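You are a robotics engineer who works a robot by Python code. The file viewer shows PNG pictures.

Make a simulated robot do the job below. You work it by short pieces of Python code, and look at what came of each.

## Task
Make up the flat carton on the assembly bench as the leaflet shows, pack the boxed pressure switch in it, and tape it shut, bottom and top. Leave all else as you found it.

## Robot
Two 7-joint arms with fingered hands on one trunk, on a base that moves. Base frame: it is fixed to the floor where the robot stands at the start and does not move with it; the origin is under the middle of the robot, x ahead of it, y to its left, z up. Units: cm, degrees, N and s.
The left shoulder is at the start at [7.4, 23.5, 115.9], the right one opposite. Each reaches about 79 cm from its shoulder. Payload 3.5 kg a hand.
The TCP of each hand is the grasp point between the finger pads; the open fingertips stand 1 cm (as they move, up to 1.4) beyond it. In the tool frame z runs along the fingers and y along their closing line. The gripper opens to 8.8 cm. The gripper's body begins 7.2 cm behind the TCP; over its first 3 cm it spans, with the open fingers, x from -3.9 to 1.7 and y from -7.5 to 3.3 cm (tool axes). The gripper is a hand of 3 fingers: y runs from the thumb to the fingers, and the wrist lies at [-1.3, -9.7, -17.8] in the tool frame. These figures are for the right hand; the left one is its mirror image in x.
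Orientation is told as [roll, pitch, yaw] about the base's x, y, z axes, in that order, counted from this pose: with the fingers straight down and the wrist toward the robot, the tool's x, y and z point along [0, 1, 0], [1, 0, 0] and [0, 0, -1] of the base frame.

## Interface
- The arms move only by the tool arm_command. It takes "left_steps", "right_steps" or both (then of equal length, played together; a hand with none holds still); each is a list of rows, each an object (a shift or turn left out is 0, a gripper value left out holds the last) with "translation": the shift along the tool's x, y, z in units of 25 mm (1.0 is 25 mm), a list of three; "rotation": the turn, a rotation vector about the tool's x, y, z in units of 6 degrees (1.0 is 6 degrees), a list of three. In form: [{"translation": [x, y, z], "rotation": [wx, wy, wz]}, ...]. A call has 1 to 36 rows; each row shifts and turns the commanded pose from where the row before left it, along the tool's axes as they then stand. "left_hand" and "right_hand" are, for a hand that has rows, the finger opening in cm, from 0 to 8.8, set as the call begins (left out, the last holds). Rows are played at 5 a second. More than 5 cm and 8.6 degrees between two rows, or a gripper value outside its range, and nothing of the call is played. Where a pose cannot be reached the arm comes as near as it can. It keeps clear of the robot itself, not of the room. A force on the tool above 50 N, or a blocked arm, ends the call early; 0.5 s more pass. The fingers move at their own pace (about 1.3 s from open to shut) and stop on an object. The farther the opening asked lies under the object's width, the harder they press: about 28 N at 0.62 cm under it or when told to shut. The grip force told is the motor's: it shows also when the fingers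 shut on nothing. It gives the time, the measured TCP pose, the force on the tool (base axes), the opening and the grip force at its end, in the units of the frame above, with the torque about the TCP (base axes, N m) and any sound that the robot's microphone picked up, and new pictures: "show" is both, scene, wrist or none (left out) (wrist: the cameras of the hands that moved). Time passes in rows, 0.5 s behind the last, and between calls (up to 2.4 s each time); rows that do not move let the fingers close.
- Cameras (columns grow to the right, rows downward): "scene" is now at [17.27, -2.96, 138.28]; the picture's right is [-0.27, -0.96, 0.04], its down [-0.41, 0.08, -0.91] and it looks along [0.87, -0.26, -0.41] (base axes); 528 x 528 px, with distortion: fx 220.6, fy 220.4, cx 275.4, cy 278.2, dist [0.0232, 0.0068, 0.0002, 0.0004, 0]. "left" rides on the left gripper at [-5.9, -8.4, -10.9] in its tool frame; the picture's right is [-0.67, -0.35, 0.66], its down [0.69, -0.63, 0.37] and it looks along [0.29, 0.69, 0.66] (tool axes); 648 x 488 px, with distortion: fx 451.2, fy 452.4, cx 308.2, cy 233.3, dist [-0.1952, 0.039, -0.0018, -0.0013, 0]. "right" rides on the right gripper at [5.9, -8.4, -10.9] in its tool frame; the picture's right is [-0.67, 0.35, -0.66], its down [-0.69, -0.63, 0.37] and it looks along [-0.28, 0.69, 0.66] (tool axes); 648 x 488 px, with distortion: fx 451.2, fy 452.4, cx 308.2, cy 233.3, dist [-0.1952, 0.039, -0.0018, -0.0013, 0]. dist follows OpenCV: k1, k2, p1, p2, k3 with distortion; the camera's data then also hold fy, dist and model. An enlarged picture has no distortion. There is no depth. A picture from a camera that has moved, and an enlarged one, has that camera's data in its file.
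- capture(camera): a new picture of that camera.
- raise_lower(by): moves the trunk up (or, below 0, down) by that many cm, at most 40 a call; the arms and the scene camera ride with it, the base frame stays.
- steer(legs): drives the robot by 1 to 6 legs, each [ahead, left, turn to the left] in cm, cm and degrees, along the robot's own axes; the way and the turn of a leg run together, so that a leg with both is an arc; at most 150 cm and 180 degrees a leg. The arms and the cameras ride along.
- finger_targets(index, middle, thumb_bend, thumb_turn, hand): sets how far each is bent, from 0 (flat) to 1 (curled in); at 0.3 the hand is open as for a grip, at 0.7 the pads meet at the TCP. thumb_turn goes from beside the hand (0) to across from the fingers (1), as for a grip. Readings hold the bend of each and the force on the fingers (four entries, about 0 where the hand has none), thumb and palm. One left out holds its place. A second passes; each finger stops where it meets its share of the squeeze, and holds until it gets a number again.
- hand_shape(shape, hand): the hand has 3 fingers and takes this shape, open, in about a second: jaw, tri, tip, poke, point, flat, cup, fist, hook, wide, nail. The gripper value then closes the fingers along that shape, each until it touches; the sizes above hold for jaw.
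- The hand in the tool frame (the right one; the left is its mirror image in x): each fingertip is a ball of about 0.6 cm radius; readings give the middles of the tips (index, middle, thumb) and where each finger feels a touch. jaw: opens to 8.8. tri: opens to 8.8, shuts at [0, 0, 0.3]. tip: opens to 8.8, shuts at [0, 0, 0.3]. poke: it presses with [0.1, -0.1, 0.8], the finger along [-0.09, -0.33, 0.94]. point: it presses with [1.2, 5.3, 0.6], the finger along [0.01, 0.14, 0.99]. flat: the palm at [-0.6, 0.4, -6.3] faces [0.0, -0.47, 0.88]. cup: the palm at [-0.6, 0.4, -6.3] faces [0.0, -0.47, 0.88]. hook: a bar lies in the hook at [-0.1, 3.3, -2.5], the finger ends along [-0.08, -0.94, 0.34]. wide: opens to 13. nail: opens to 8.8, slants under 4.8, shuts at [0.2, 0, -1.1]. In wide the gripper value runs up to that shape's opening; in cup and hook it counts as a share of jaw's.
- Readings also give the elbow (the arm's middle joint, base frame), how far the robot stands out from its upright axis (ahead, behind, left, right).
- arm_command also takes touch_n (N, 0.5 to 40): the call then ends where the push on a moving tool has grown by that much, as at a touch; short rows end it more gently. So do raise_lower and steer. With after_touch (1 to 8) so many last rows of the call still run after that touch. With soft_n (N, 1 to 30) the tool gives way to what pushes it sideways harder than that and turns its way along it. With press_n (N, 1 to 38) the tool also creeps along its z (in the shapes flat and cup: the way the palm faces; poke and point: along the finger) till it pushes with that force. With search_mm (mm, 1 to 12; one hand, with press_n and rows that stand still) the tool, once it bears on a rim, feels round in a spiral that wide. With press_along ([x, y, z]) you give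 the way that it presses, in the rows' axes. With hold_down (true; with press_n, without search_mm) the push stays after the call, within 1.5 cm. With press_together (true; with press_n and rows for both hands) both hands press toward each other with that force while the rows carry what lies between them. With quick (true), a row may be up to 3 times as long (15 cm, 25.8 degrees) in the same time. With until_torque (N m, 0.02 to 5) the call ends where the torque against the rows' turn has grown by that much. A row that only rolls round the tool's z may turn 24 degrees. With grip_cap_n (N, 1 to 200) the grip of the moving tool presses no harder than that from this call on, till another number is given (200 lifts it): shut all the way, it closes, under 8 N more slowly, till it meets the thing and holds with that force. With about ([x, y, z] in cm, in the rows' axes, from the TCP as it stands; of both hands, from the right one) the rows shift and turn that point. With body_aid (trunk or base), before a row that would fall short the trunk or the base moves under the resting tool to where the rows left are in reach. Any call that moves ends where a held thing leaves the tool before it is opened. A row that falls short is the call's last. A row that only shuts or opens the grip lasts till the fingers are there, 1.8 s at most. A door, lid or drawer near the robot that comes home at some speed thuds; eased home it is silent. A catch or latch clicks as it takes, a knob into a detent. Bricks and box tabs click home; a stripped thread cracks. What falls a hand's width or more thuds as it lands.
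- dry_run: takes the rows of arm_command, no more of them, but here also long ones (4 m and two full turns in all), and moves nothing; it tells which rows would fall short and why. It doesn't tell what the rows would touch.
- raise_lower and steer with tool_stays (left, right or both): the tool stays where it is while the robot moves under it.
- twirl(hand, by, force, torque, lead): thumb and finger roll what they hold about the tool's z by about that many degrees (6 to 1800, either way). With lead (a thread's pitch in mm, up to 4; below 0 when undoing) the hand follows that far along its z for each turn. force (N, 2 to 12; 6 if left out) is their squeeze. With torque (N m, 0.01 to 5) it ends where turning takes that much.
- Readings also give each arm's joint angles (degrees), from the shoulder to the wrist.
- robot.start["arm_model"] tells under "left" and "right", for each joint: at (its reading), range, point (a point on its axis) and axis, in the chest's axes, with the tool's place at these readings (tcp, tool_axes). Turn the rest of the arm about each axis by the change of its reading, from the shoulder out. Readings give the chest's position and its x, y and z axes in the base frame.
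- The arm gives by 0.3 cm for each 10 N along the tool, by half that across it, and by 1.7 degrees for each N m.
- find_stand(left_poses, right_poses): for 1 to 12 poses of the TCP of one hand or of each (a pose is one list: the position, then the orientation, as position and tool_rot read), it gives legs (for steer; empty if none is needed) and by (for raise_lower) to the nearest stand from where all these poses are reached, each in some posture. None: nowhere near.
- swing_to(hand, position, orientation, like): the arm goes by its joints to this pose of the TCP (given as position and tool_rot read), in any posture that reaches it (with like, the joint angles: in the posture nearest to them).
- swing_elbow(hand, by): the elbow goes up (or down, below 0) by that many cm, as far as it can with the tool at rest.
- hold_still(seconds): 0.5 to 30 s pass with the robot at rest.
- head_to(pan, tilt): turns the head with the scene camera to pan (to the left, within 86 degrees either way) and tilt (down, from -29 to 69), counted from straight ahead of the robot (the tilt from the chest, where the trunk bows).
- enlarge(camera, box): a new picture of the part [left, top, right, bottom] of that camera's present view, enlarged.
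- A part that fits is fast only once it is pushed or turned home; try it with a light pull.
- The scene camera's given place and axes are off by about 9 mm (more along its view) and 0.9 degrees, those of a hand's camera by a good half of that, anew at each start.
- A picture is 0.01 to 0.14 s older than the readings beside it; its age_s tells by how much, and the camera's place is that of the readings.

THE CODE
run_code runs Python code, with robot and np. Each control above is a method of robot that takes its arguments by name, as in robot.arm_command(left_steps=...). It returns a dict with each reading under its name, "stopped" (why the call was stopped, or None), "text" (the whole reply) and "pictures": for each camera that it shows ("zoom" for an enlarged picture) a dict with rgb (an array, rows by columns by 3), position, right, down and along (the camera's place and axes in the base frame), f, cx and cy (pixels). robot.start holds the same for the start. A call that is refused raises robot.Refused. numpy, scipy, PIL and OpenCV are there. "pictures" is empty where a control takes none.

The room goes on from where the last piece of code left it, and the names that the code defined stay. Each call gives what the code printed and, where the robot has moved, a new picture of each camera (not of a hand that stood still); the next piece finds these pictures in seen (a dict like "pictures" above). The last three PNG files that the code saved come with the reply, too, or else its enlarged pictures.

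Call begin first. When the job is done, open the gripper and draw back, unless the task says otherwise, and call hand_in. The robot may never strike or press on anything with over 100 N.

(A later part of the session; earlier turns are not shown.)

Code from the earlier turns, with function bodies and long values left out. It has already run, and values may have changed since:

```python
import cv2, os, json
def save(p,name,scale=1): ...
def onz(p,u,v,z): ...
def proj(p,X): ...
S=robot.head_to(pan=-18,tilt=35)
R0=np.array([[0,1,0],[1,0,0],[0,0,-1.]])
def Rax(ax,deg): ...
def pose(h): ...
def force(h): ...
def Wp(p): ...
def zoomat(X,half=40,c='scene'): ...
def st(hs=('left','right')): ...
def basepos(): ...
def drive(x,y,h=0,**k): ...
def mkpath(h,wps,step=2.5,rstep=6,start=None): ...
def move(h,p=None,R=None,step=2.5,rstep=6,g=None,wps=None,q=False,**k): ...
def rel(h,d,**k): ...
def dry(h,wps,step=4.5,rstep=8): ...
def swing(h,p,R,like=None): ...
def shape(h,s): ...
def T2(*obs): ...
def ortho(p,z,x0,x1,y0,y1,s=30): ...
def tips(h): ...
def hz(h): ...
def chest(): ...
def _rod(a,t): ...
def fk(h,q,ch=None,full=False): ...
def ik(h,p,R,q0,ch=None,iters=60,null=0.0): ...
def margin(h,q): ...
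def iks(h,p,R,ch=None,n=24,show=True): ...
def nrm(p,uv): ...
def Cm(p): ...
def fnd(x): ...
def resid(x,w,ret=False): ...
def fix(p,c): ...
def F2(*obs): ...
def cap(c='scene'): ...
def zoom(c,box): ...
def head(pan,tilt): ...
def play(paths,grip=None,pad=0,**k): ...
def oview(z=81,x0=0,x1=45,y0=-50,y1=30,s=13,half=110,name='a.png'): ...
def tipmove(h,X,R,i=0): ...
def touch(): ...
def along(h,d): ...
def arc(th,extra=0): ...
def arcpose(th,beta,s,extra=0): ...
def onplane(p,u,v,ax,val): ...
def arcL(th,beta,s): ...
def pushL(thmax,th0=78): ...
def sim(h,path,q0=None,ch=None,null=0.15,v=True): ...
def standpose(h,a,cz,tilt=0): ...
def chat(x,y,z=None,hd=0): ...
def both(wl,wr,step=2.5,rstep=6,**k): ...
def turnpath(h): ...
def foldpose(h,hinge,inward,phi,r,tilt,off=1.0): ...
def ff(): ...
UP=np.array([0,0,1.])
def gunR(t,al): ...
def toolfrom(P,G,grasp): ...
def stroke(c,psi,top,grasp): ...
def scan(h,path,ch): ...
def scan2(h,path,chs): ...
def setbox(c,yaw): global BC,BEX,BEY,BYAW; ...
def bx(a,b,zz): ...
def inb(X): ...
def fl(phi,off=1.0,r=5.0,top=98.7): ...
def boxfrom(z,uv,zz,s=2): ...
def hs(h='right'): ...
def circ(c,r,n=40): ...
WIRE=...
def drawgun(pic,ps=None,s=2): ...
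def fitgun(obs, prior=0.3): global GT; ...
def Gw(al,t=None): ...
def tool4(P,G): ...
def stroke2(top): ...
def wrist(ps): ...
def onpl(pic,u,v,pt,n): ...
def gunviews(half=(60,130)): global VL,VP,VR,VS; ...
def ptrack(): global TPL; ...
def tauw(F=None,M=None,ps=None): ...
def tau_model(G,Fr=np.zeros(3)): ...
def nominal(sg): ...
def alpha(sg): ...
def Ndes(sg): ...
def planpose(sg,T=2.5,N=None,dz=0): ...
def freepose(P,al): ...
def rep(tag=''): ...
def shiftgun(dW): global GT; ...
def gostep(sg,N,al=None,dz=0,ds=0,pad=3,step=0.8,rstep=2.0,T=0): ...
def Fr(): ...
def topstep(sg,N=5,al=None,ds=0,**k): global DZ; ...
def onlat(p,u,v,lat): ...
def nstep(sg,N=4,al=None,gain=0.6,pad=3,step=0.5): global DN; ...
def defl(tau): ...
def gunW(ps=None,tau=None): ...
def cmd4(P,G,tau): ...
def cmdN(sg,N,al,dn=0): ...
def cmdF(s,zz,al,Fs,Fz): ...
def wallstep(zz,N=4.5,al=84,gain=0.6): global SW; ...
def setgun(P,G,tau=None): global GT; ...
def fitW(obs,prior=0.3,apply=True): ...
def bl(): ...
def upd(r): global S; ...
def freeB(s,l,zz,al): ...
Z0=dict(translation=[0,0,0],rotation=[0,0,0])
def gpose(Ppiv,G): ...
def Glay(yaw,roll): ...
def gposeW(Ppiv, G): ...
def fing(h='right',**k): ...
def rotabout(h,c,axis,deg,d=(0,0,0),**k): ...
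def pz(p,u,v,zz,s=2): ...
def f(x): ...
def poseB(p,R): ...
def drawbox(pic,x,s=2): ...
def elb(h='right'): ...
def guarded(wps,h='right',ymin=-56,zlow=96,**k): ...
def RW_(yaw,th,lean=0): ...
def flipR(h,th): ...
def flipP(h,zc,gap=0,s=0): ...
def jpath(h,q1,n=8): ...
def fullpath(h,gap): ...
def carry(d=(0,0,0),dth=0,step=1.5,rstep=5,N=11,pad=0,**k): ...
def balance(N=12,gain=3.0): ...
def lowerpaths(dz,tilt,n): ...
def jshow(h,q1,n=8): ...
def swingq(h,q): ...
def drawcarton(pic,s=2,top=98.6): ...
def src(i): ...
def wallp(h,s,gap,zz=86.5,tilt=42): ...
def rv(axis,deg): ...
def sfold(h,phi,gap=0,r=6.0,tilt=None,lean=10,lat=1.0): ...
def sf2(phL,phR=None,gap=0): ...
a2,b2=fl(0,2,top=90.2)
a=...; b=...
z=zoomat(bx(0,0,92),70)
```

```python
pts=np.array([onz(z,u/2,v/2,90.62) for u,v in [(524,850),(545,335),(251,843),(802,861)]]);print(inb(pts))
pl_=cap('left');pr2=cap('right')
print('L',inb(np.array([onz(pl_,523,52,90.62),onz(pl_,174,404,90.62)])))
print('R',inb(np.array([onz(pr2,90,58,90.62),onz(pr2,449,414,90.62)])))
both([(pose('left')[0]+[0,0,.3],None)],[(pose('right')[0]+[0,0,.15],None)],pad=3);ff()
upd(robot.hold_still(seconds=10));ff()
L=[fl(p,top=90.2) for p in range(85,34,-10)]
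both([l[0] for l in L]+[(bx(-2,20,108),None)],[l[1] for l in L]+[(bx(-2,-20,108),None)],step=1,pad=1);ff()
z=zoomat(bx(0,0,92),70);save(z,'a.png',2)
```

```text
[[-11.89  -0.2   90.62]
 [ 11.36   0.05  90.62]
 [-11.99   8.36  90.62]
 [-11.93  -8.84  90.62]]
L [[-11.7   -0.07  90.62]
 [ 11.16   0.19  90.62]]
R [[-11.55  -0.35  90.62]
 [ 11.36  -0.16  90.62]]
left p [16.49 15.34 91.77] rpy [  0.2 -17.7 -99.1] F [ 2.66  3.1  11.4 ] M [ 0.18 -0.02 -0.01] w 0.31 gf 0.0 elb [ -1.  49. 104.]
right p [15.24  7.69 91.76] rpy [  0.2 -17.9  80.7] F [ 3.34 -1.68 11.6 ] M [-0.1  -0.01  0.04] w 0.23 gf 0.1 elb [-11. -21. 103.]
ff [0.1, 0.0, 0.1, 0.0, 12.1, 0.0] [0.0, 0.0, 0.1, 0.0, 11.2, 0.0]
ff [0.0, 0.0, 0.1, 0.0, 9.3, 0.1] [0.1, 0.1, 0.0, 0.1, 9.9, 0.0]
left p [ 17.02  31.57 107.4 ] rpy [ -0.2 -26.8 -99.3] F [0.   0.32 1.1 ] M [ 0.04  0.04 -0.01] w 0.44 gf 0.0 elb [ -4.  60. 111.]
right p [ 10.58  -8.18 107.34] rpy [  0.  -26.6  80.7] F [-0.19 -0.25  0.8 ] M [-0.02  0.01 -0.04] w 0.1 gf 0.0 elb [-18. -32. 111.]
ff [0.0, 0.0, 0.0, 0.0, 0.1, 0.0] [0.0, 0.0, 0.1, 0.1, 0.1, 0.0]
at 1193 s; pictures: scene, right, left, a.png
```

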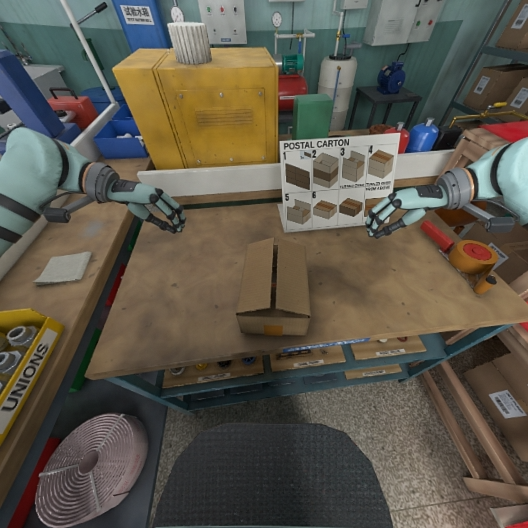

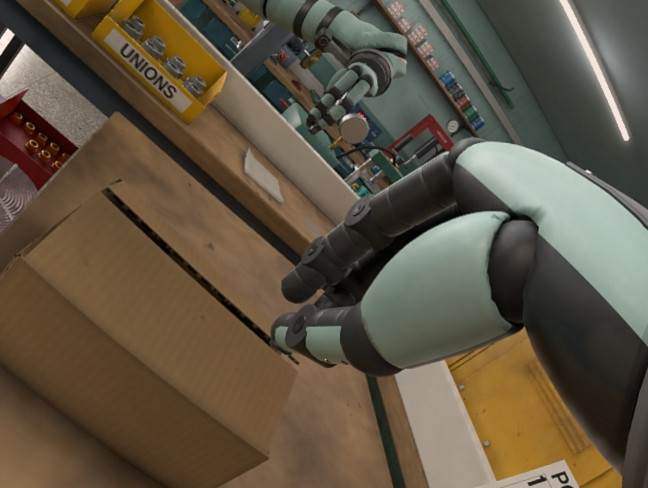

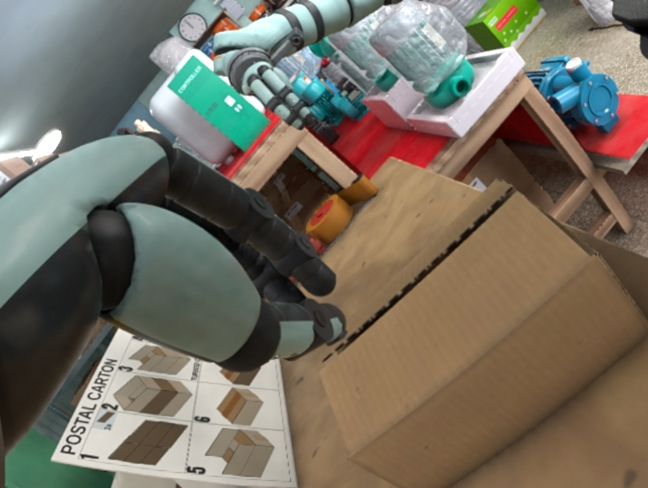

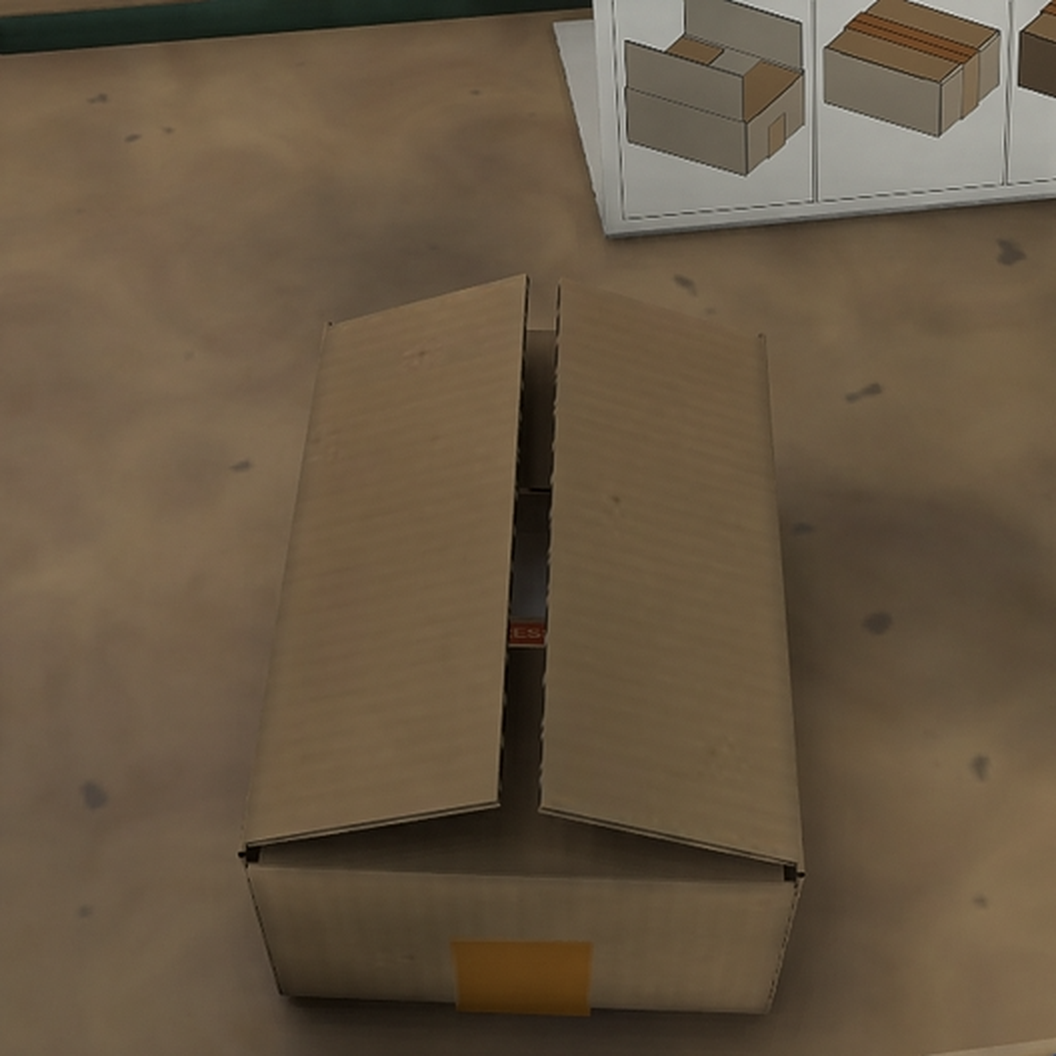

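```python
setbox((15.75,11.48),-8.7)
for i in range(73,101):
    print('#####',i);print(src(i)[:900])
```

```text
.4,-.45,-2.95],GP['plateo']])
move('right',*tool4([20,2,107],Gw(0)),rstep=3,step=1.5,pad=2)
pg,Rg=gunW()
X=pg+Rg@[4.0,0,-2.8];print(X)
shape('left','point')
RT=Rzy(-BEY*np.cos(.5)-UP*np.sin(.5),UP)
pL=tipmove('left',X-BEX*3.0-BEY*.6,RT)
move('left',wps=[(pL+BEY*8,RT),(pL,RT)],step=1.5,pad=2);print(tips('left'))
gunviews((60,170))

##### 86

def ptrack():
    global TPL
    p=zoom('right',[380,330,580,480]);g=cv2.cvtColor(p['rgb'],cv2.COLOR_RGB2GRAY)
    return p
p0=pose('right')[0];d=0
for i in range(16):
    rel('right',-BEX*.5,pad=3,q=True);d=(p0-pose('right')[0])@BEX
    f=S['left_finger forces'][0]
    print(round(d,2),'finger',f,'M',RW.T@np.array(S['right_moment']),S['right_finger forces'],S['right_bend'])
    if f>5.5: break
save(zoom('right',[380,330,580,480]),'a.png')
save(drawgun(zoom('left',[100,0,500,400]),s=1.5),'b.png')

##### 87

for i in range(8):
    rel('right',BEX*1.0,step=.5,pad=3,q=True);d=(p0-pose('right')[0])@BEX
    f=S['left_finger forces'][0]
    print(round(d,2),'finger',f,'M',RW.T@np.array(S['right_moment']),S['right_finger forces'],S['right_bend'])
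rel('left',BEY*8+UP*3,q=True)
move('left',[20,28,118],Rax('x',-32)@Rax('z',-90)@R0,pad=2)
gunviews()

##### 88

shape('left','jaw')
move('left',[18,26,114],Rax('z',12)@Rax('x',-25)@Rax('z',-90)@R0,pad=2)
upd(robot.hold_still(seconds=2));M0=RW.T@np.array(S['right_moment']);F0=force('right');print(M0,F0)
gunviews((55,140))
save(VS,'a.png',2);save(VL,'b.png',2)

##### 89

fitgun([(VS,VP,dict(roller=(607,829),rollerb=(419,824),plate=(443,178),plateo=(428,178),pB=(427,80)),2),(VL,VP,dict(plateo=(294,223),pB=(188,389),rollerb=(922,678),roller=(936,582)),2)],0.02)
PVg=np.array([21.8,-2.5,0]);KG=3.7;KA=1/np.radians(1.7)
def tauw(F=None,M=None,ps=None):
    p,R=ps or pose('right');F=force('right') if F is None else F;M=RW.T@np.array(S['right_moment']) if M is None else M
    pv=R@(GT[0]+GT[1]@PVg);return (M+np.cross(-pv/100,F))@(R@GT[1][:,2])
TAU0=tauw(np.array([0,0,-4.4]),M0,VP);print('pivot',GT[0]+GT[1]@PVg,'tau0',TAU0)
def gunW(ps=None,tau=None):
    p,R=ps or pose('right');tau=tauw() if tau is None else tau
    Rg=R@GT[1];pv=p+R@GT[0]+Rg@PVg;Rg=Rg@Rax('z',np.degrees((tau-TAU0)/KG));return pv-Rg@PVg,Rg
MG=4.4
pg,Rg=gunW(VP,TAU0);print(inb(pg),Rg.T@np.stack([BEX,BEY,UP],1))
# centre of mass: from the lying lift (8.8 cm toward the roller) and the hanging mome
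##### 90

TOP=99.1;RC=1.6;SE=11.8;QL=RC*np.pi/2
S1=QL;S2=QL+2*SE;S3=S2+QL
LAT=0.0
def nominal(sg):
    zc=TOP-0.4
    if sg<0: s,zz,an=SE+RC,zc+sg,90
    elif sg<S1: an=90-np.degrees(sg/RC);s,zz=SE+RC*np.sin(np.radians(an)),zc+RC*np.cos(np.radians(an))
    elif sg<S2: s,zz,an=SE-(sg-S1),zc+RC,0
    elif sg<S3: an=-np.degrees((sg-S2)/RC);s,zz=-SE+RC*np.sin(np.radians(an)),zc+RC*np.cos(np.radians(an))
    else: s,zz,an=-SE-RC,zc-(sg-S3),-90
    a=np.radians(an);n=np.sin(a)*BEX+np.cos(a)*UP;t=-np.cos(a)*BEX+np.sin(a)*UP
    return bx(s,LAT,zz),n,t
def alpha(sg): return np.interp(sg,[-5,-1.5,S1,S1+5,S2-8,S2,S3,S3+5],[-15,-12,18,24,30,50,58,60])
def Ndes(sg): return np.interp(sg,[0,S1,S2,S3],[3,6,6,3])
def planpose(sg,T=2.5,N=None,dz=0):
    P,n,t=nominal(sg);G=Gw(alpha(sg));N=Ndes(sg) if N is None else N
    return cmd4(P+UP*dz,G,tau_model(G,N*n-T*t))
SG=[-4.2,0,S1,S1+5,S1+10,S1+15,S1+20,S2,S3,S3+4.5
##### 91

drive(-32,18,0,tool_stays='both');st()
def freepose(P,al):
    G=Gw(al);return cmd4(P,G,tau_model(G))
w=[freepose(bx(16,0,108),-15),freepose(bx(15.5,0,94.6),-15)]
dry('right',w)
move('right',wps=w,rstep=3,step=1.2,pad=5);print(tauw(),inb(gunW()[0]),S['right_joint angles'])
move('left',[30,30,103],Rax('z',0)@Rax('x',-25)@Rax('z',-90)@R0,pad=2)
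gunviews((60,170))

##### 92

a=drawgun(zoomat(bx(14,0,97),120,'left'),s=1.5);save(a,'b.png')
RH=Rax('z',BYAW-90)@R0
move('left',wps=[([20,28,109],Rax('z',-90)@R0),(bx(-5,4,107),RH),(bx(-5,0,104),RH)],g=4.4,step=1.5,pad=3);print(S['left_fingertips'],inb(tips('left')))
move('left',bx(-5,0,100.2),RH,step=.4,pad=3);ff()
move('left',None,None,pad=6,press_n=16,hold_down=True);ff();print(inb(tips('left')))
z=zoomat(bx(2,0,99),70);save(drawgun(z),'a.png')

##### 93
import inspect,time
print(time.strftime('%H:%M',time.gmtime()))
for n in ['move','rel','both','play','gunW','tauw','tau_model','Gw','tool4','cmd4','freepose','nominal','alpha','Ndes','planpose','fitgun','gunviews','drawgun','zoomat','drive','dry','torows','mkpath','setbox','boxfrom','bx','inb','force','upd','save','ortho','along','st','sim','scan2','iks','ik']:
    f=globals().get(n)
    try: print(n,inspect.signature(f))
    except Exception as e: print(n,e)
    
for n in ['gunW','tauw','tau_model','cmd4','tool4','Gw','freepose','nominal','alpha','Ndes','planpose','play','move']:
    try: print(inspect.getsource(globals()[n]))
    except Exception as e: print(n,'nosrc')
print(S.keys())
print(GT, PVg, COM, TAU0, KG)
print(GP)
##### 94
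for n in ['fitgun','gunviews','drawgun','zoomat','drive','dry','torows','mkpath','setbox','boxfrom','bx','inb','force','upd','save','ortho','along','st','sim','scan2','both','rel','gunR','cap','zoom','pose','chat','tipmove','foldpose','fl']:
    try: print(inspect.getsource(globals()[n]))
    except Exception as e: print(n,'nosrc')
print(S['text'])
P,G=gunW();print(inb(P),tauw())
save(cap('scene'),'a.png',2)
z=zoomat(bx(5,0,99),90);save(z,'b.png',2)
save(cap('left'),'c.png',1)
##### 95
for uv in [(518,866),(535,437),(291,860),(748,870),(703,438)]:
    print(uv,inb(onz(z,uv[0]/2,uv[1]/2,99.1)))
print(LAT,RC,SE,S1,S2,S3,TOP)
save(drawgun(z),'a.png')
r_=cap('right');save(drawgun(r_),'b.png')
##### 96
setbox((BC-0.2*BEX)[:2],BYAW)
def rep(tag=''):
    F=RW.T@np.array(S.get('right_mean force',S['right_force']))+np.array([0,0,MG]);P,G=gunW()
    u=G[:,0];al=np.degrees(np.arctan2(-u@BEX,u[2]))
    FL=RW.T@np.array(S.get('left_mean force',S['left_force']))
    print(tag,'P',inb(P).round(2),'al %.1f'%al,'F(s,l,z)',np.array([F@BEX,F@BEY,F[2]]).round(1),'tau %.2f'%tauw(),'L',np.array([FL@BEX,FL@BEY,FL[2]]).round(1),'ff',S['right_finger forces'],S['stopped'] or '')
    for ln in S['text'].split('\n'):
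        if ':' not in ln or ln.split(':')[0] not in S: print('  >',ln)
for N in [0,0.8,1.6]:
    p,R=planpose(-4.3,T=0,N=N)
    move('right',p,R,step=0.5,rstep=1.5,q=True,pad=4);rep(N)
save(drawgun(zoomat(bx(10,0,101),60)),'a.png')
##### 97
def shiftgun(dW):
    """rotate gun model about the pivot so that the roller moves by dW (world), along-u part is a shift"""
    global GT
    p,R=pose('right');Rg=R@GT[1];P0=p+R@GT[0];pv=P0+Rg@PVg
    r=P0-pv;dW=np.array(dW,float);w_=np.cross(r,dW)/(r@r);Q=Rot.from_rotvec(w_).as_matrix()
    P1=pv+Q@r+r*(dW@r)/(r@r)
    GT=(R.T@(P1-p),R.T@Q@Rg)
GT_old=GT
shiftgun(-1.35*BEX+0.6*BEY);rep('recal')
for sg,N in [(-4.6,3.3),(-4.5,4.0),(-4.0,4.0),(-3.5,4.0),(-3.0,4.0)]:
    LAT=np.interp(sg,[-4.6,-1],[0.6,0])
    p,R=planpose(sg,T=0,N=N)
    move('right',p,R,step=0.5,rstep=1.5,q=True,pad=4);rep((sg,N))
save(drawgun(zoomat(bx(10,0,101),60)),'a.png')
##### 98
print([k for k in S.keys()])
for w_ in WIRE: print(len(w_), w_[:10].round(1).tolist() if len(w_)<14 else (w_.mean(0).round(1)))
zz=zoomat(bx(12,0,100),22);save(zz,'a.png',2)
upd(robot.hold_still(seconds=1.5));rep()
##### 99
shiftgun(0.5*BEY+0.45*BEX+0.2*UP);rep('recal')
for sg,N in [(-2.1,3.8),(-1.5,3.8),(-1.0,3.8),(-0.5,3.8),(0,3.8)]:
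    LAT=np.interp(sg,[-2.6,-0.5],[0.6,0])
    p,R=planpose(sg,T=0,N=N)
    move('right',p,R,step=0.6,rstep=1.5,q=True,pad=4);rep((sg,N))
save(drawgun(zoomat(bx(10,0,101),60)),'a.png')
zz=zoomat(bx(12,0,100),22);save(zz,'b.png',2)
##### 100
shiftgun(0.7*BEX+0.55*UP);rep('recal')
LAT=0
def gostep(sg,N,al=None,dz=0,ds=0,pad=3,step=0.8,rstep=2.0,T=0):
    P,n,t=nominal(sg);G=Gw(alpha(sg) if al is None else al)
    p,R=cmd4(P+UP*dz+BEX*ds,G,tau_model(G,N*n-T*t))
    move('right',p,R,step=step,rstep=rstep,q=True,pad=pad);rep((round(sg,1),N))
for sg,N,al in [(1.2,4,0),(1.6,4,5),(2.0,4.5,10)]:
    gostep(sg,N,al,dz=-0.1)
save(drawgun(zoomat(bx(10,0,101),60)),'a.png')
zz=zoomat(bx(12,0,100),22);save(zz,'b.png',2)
at 1193 s; pictures: none, as the robot has not moved
```

```python
both([([6,44,115],Rax('z',-50)@R0)],[([14,-10,112],Rax('z',-17)@R0)],grip={'left':4.4,'right':6})
upd(robot.swing_elbow(hand='right',by=-6));st('right');print(S['right_joint angles'])
b=basepos();rel_=Rax('z',-b[2])@(elb('right')-[b[0],b[1],0]);print('elbow after drive',rel_+[-28,-14,0])
```

```text
left p [  5.96  44.01 115.06] rpy [  0.2  -0.4 -49.5] F [0.14 1.01 0.2 ] M [0.01 0.04 0.02] w 4.29 gf 0.1 elb [-25.  66. 135.]
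right p [ 14.02  -9.81 111.91] rpy [ -0.4   0.  -16.7] F [-0.06  0.13  0.  ] M [0.02 0.05 0.  ] w 6.01 gf 0.1 elb [-14. -30. 125.]
right p [ 14.05  -9.83 111.9 ] rpy [ -0.2   0.2 -16.7] F [ 0.73  0.28 -0.7 ] M [-0.05  0.02  0.05] w 6.02 gf 0.1 elb [-12. -29. 119.]
[74.8, 62.1, -39.8, 111.8, 103.3, -123.1, 107.6]
elbow after drive [  0.55 -58.13 119.  ]
at 1198 s; pictures: scene, right, left
```

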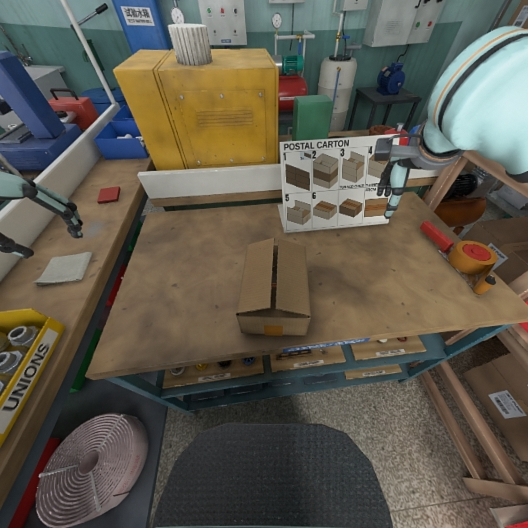

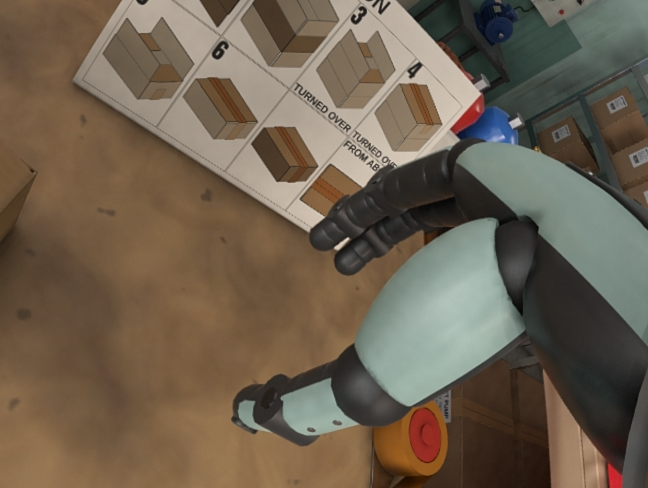

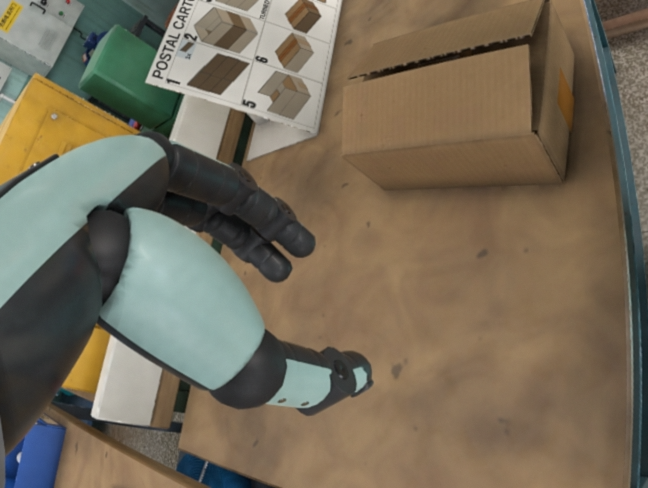

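```python
drive(-28.3,-14,0);st()
head(-25,42)
GN=(np.array([10.31,-49.31,82.95]),Rax('z',7.9))
def drawgunat(pic,P,G,s=2):
    im=cv2.resize(pic['rgb'],None,fx=s,fy=s,interpolation=cv2.INTER_CUBIC)
    for w_ in WIRE:
        X=P+w_@G.T
        if ((X-pic['position'])@pic['along']).min()>2: cv2.polylines(im,[((proj(pic,X)+.5)*s-.5).round().astype(np.int32)],False,(0,255,0),1)
    return im
PG=GN[0]+GN[1]@[20.37,-2.48,0];PG[2]=81.2;RG=Rax('z',-89+7.9)@R0;print(PG,chest()[0])
w=[(PG+[-6,4,16],Rax('z',-50)@R0),(PG+[0,0,12],RG),(PG,RG)]
o=sim('right',mkpath('right',w));print([x[2][3].round(0).tolist() for x in o[::3]]);dry('right',w)
z=zoomat([24,-49,83],55);save(drawgunat(z,*GN),'a.png')
```

```text
base [-28.6  -14.46  -0.2 ] None
left p [  8.84  16.61 115.13] rpy [  0.   -0.3 -42.4] F [-0.69  0.77  0.4 ] M [-0.06  0.   -0.03] w 4.29 gf 0.1 elb [-25.  35. 135.]
right p [ 23.46 -35.65 111.96] rpy [-0.2  0.2 -9.5] F [1.3  0.08 0.3 ] M [ 0.02  0.05 -0.03] w 6.02 gf 0.0 elb [ -0. -58. 119.]
[ 30.83 -48.97  81.2 ] [-28.1  -14.   117.99]
right worst err 0.01 min margin 16 end q [  66.   41.  -70.   56.   77. -105.  149.] elbow [  3. -50. 108.]
[[-1.0, -59.0, 121.0], [-2.0, -59.0, 123.0], [-2.0, -59.0, 122.0], [0.0, -57.0, 120.0], [3.0, -54.0, 119.0], [4.0, -52.0, 115.0], [3.0, -50.0, 108.0]]
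every row is in reach
right fingertips at the last pose, as now bent (base frame): [[244.0, -82.5, 80.8], [242.8, -83.2, 80.8], [240.2, -76.3, 81.0]]
at 1202 s; pictures: scene, right, left, a.png
```

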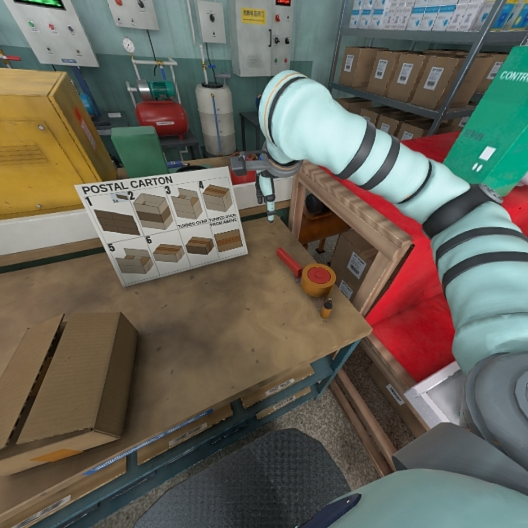

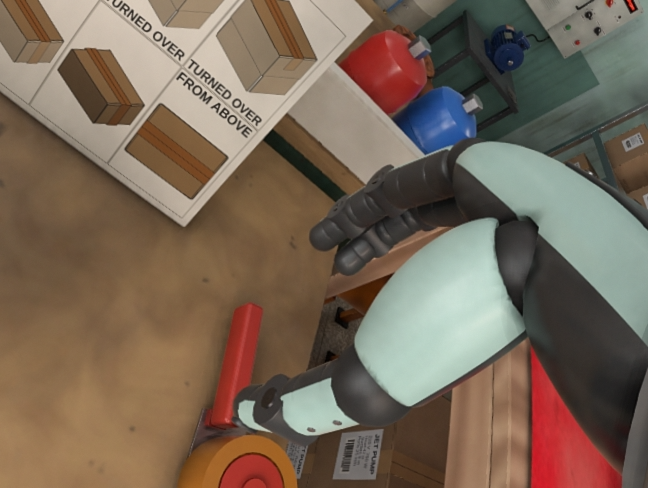

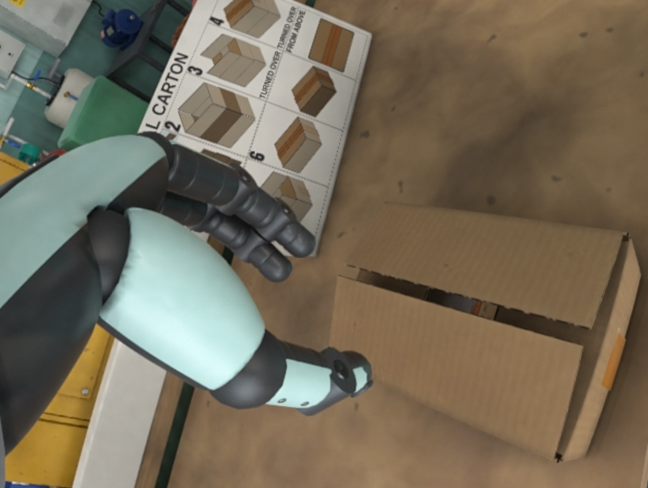

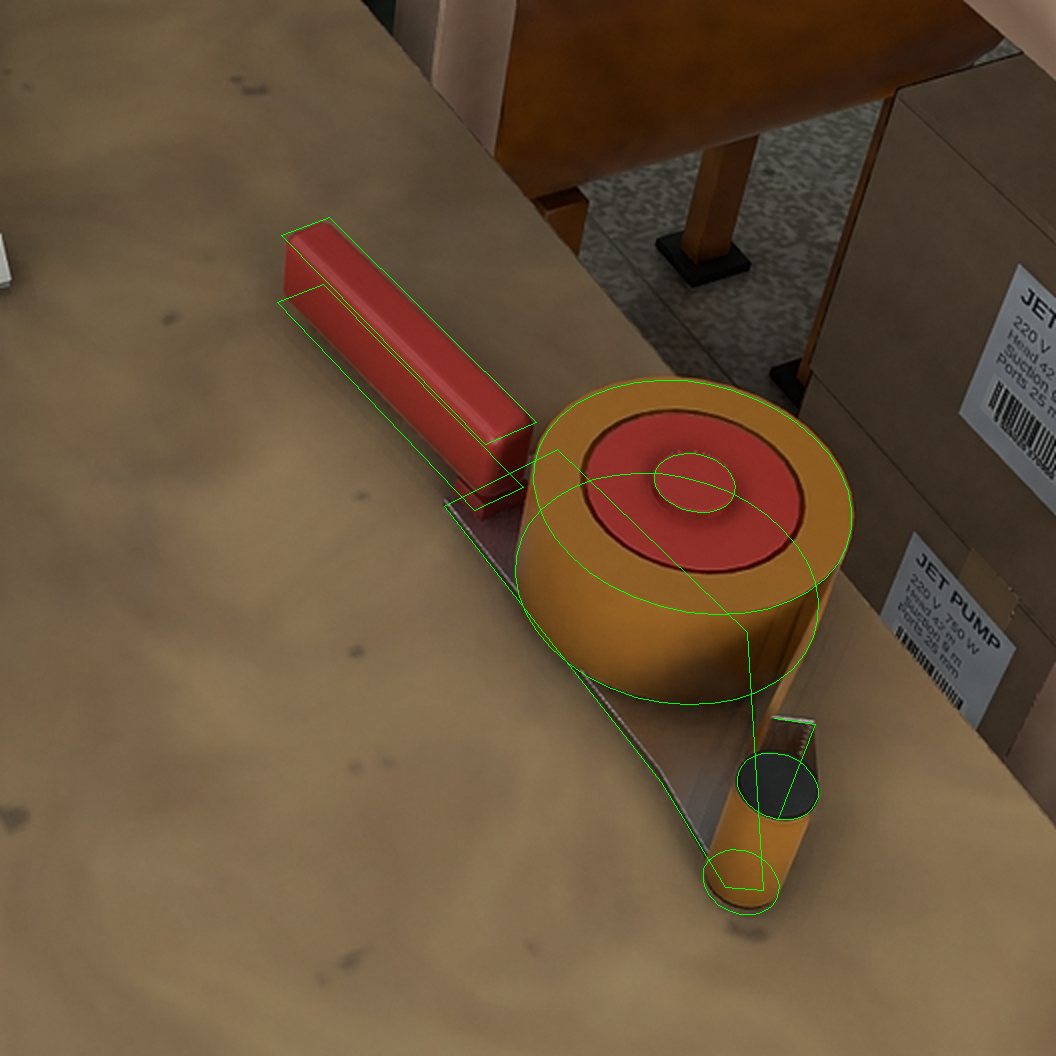

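```python
PG=GN[0]+GN[1]@[20.9,-2.42,0];PG[2]=81.2
move('right',wps=[(PG+[-5,5,20],Rax('z',-45)@R0),(PG+[0,0,12],RG),(PG+[0,0,6],RG)],g=6,pad=2);print(S['right_joint angles'])
move('right',PG+[0,0,0.1],RG,step=.6,touch_n=4,pad=2);print(tips('right'))
z=zoomat([28,-49,84],45);save(z,'a.png',2)
```

```text
right p [ 31.29 -48.79  87.34] rpy [ -0.1  -0.1 -81.3] F [-0.32  0.   -0.4 ] M [0.   0.   0.02] w 6.02 gf 0.1 elb [  3. -51. 110.]
[66.4, 44.3, -60.6, 64.8, 81.4, -119.7, 153.5]
right p [ 31.41 -48.78  81.08] rpy [  0.2   0.2 -81.2] F [ 0.41 -0.04  0.3 ] M [ 0.01 -0.03  0.01] w 6.02 gf 0.0 elb [  2. -50. 107.]
[[ 32.44 -52.26  80.62]
 [ 31.12 -52.47  80.68]
 [ 30.85 -45.18  80.94]]
at 1210 s; pictures: scene, right, a.png
```

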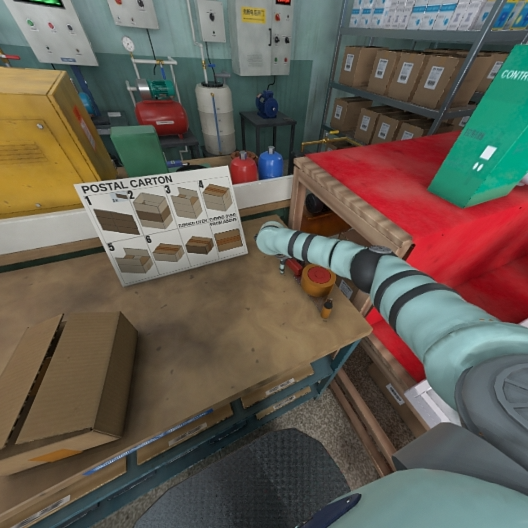

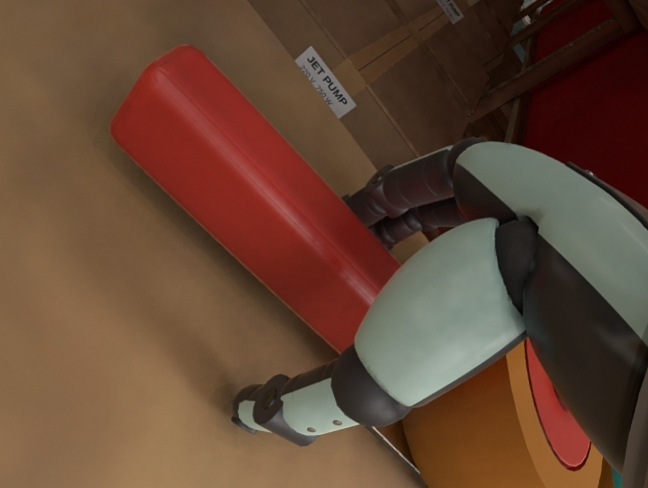

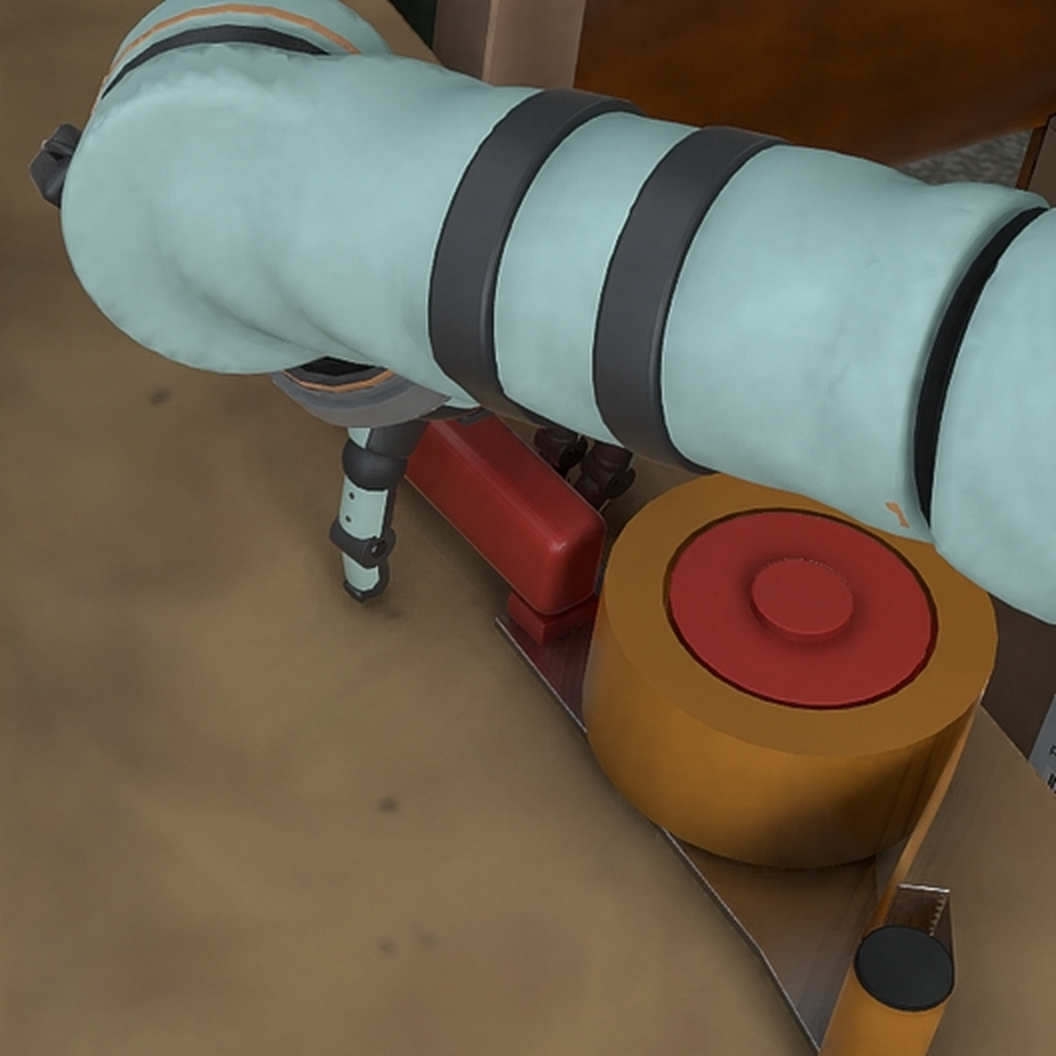

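```python
rel('right',[0,0,0.22],pad=2,q=True)
upd(robot.arm_command(right_steps=[Z0]*9,right_hand=0,grip_cap_n=200));st('right');hs()
z=zoomat([28,-49,84],45);save(z,'a.png',2)
```

```text
right p [ 31.49 -48.87  81.37] rpy [  0.2   0.2 -81.3] F [ 0.77  0.69 -0.3 ] M [-0.05 -0.02 -0.06] w 1.02 gf 28.2 elb [  2. -50. 107.]
bend [0.72, 0.72, 0.65, 1.0] ff [20.3, 0.1, 0.0, 0.1, 21.1, 0.0] tips [[0.48, 0.47, 0.13], [-0.9, 0.28, -0.12], [0.01, -0.42, -0.2]] ['right_touch: [[0.58, 1.22, -1.49], -, [0.01, -1.01, -1.77]]'] gf 28.2
at 1214 s; pictures: scene, right, a.png
```

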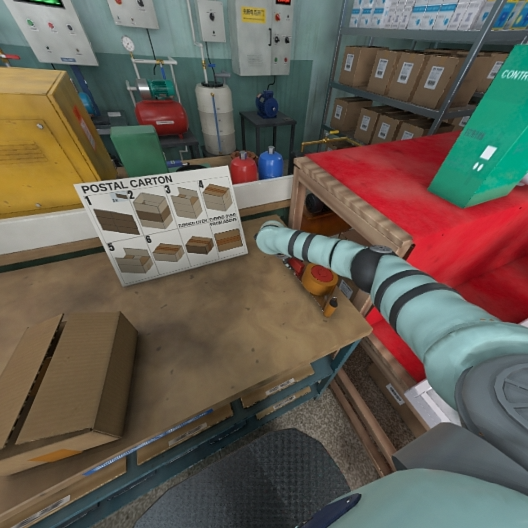

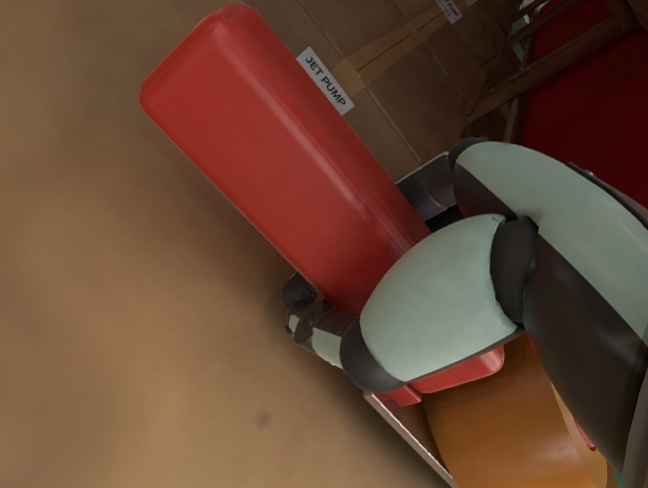

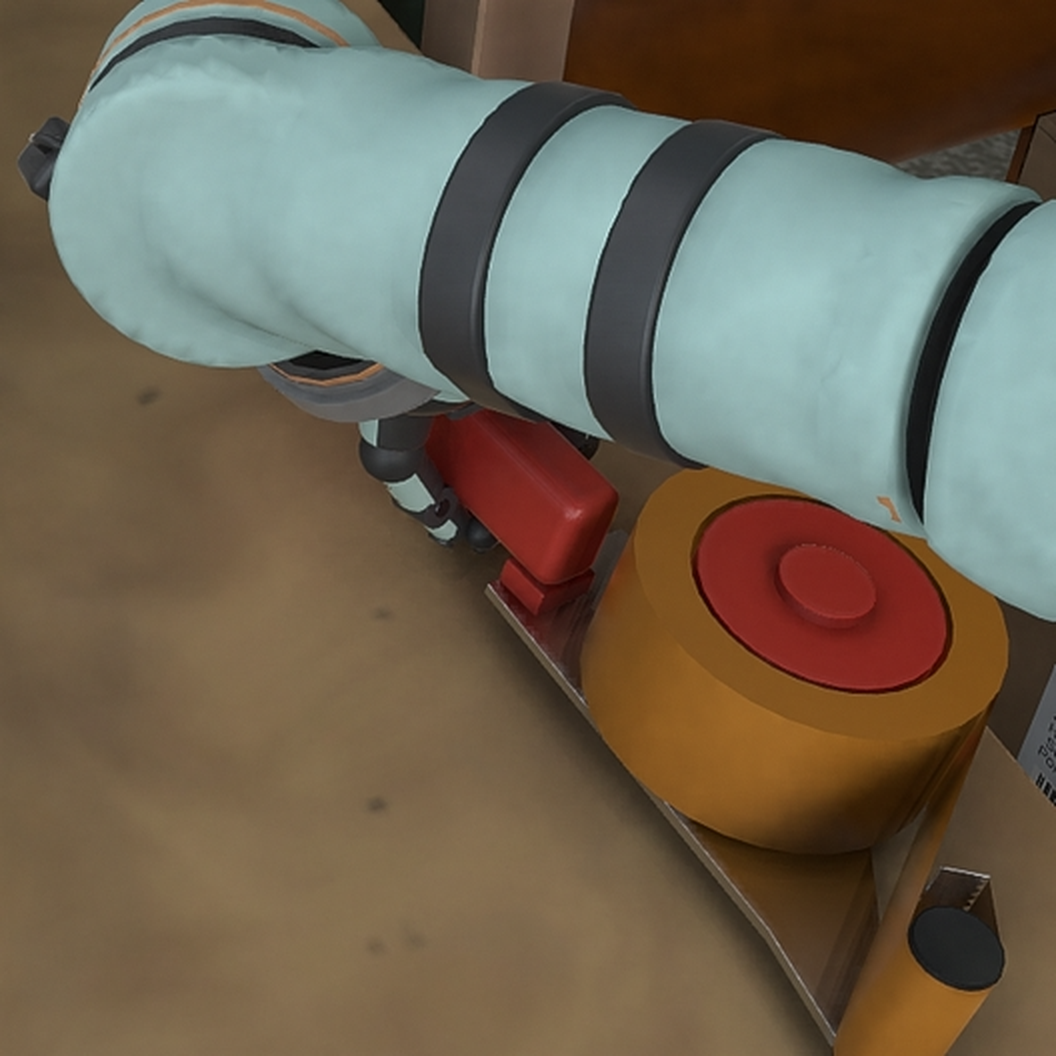

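```python
fing(index=1,middle=1);hs()
fing(thumb_bend=0.55);hs()
fing(index=1,middle=1);hs()
z=zoomat([26,-49,84],50);save(z,'a.png',2)
```

```text
{'index': 1, 'middle': 1} bend [0.71, 0.78, 0.68, 1.0] ff [2.1, 6.6, 0.1, 0.0, 7.7, 0.0] F [-0.3 -0.2  0.9] tips [[32.1, -49.5, 81.3], [30.7, -48.4, 82.4], [31.7, -49.0, 81.7]] 
bend [0.71, 0.78, 0.68, 1.0] ff [2.1, 6.6, 0.1, 0.0, 7.7, 0.0] tips [[0.48, 0.65, 0.07], [-0.81, -0.59, -1.08], [0.11, 0.1, -0.33]] ['right_touch: [[0.76, 1.79, -5.5], [-0.96, 1.42, -1.94], [0.23, -0.76, -2.47]]'] gf 8.3
{'thumb_bend': 0.55} bend [0.71, 0.78, 0.6, 1.0] ff [0.0, 1.5, 0.0, 0.0, 0.5, 0.0] F [ 1.3 -0.2 -0.3] tips [[32.3, -49.2, 81.4], [30.7, -48.5, 82.3], [31.3, -47.5, 81.5]] 
bend [0.71, 0.78, 0.6, 1.0] ff [0.0, 1.5, 0.0, 0.0, 0.5, 0.0] tips [[0.62, 0.46, -0.01], [-0.8, -0.54, -0.98], [-0.1, -1.4, -0.13]] ['right_touch: [-, [-1.0, 0.58, -1.5], [-0.07, -1.55, -1.88]]'] gf 0.9
{'index': 1, 'middle': 1} bend [0.81, 0.83, 0.59, 1.0] ff [0.2, 2.1, 0.1, 0.0, 1.7, 0.0] F [0.  0.3 0.5] tips [[31.7, -47.6, 82.7], [30.5, -47.8, 83.3], [31.4, -47.4, 81.4]] 
bend [0.81, 0.83, 0.59, 1.0] ff [0.2, 2.1, 0.1, 0.0, 1.7, 0.0] tips [[0.36, -1.19, -1.38], [-0.85, -1.22, -1.89], [0.02, -1.49, 0.01]] ['right_touch: [-, [-0.98, 0.19, -2.1], [0.89, -1.52, -6.08]]'] gf 2.0
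at 1218 s; pictures: scene, right, a.png
```

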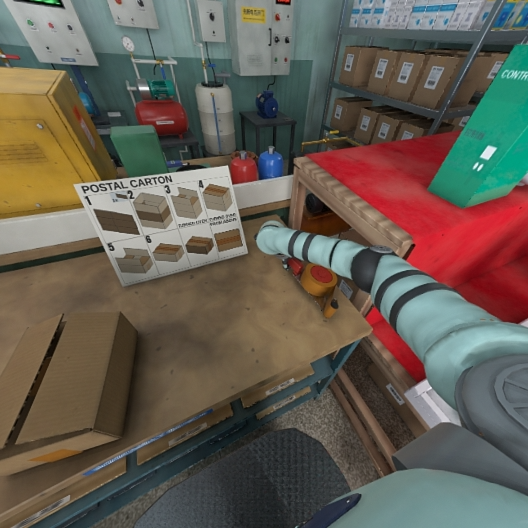

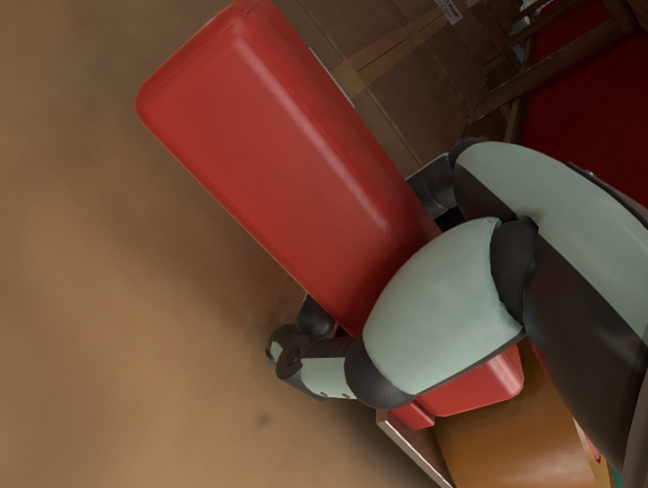

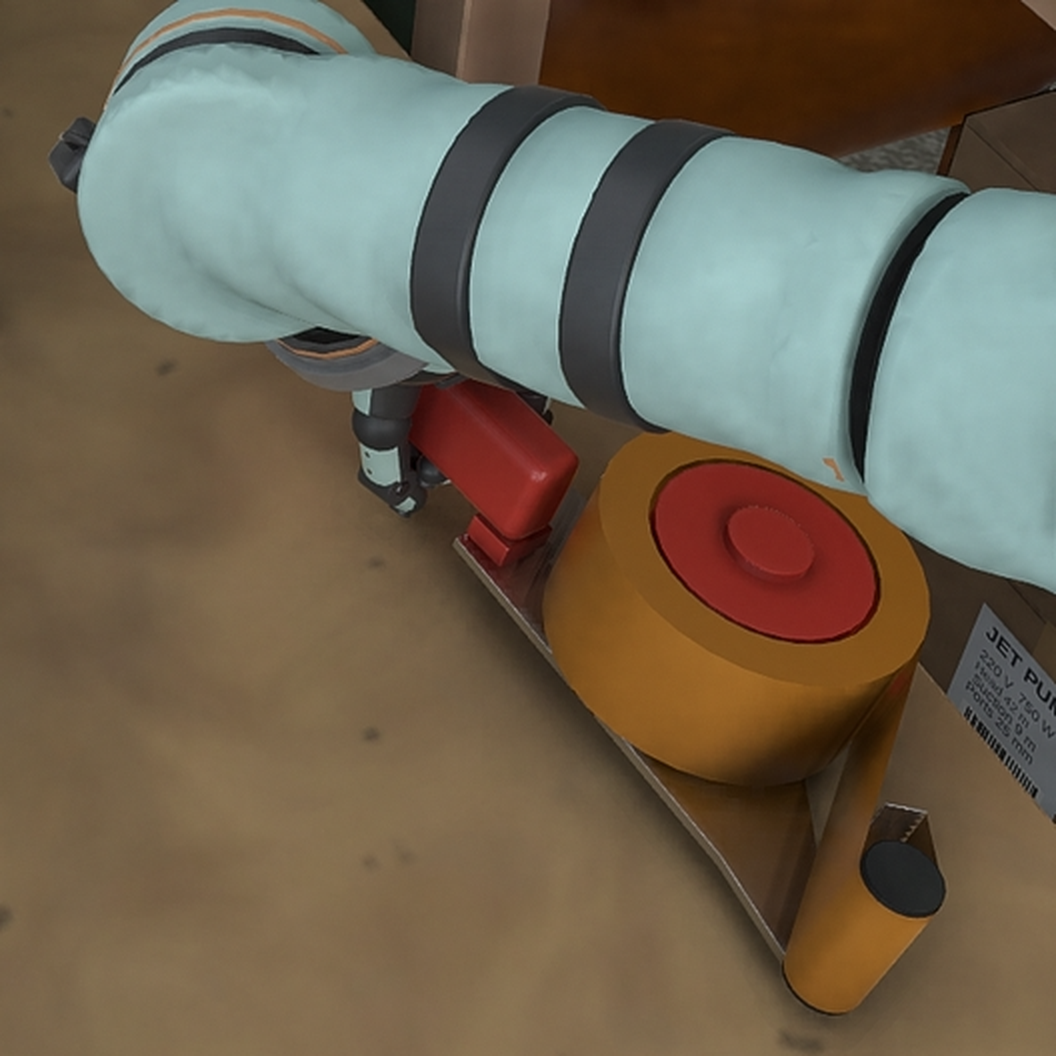

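```python
fing(thumb_bend=0.35);
fing(index=1,middle=1);hs()
fing(index=1,middle=1);hs();st('right')
z=zoomat([26,-49,84],50);save(z,'a.png',2)
```

```text
{'thumb_bend': 0.35} bend [0.9, 0.83, 0.38, 1.0] ff [3.0, 0.0, 0.1, 0.1, 1.0, 0.8] F [ 0.3 -0.1 -0.1] tips [[31.6, -47.3, 84.4], [30.6, -47.8, 83.2], [30.3, -44.1, 81.3]] 
{'index': 1, 'middle': 1} bend [0.91, 0.9, 0.37, 1.0] ff [7.9, 9.7, 0.1, 0.0, 0.5, 16.4] F [-0.5 -0.5  0. ] tips [[31.6, -47.5, 84.6], [30.5, -47.5, 84.5], [30.9, -44.9, 81.0]] 
bend [0.91, 0.9, 0.37, 1.0] ff [7.9, 9.7, 0.1, 0.0, 0.5, 16.4] tips [[0.25, -1.4, -3.31], [-0.82, -1.48, -3.16], [-0.07, -4.03, 0.34]] ['right_touch: [[0.34, -1.26, -3.67], [-0.86, -1.4, -3.49], [0.9, -1.52, -6.56]]'] gf 17.6
{'index': 1, 'middle': 1} bend [0.91, 0.9, 0.38, 1.0] ff [10.0, 10.8, 0.0, 0.0, 0.4, 20.2] F [-0.7  0.5  0. ] tips [[31.7, -47.5, 84.8], [30.5, -47.6, 84.5], [31.0, -44.8, 81.2]] 
bend [0.91, 0.9, 0.38, 1.0] ff [10.0, 10.8, 0.0, 0.0, 0.4, 20.2] tips [[0.31, -1.37, -3.42], [-0.82, -1.48, -3.16], [0.04, -4.11, 0.17]] ['right_touch: [[0.28, -1.34, -3.73], [-0.93, -1.32, -3.45], [0.91, -1.5, -6.7]]'] gf 20.6
right p [ 31.58 -48.89  81.37] rpy [  0.4   0.3 -81.3] F [-0.66  0.54  0.  ] M [ 0.02 -0.18 -0.07] w 3.03 gf 20.6 elb [  2. -50. 107.]
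at 1222 s; pictures: scene, right, a.png
```

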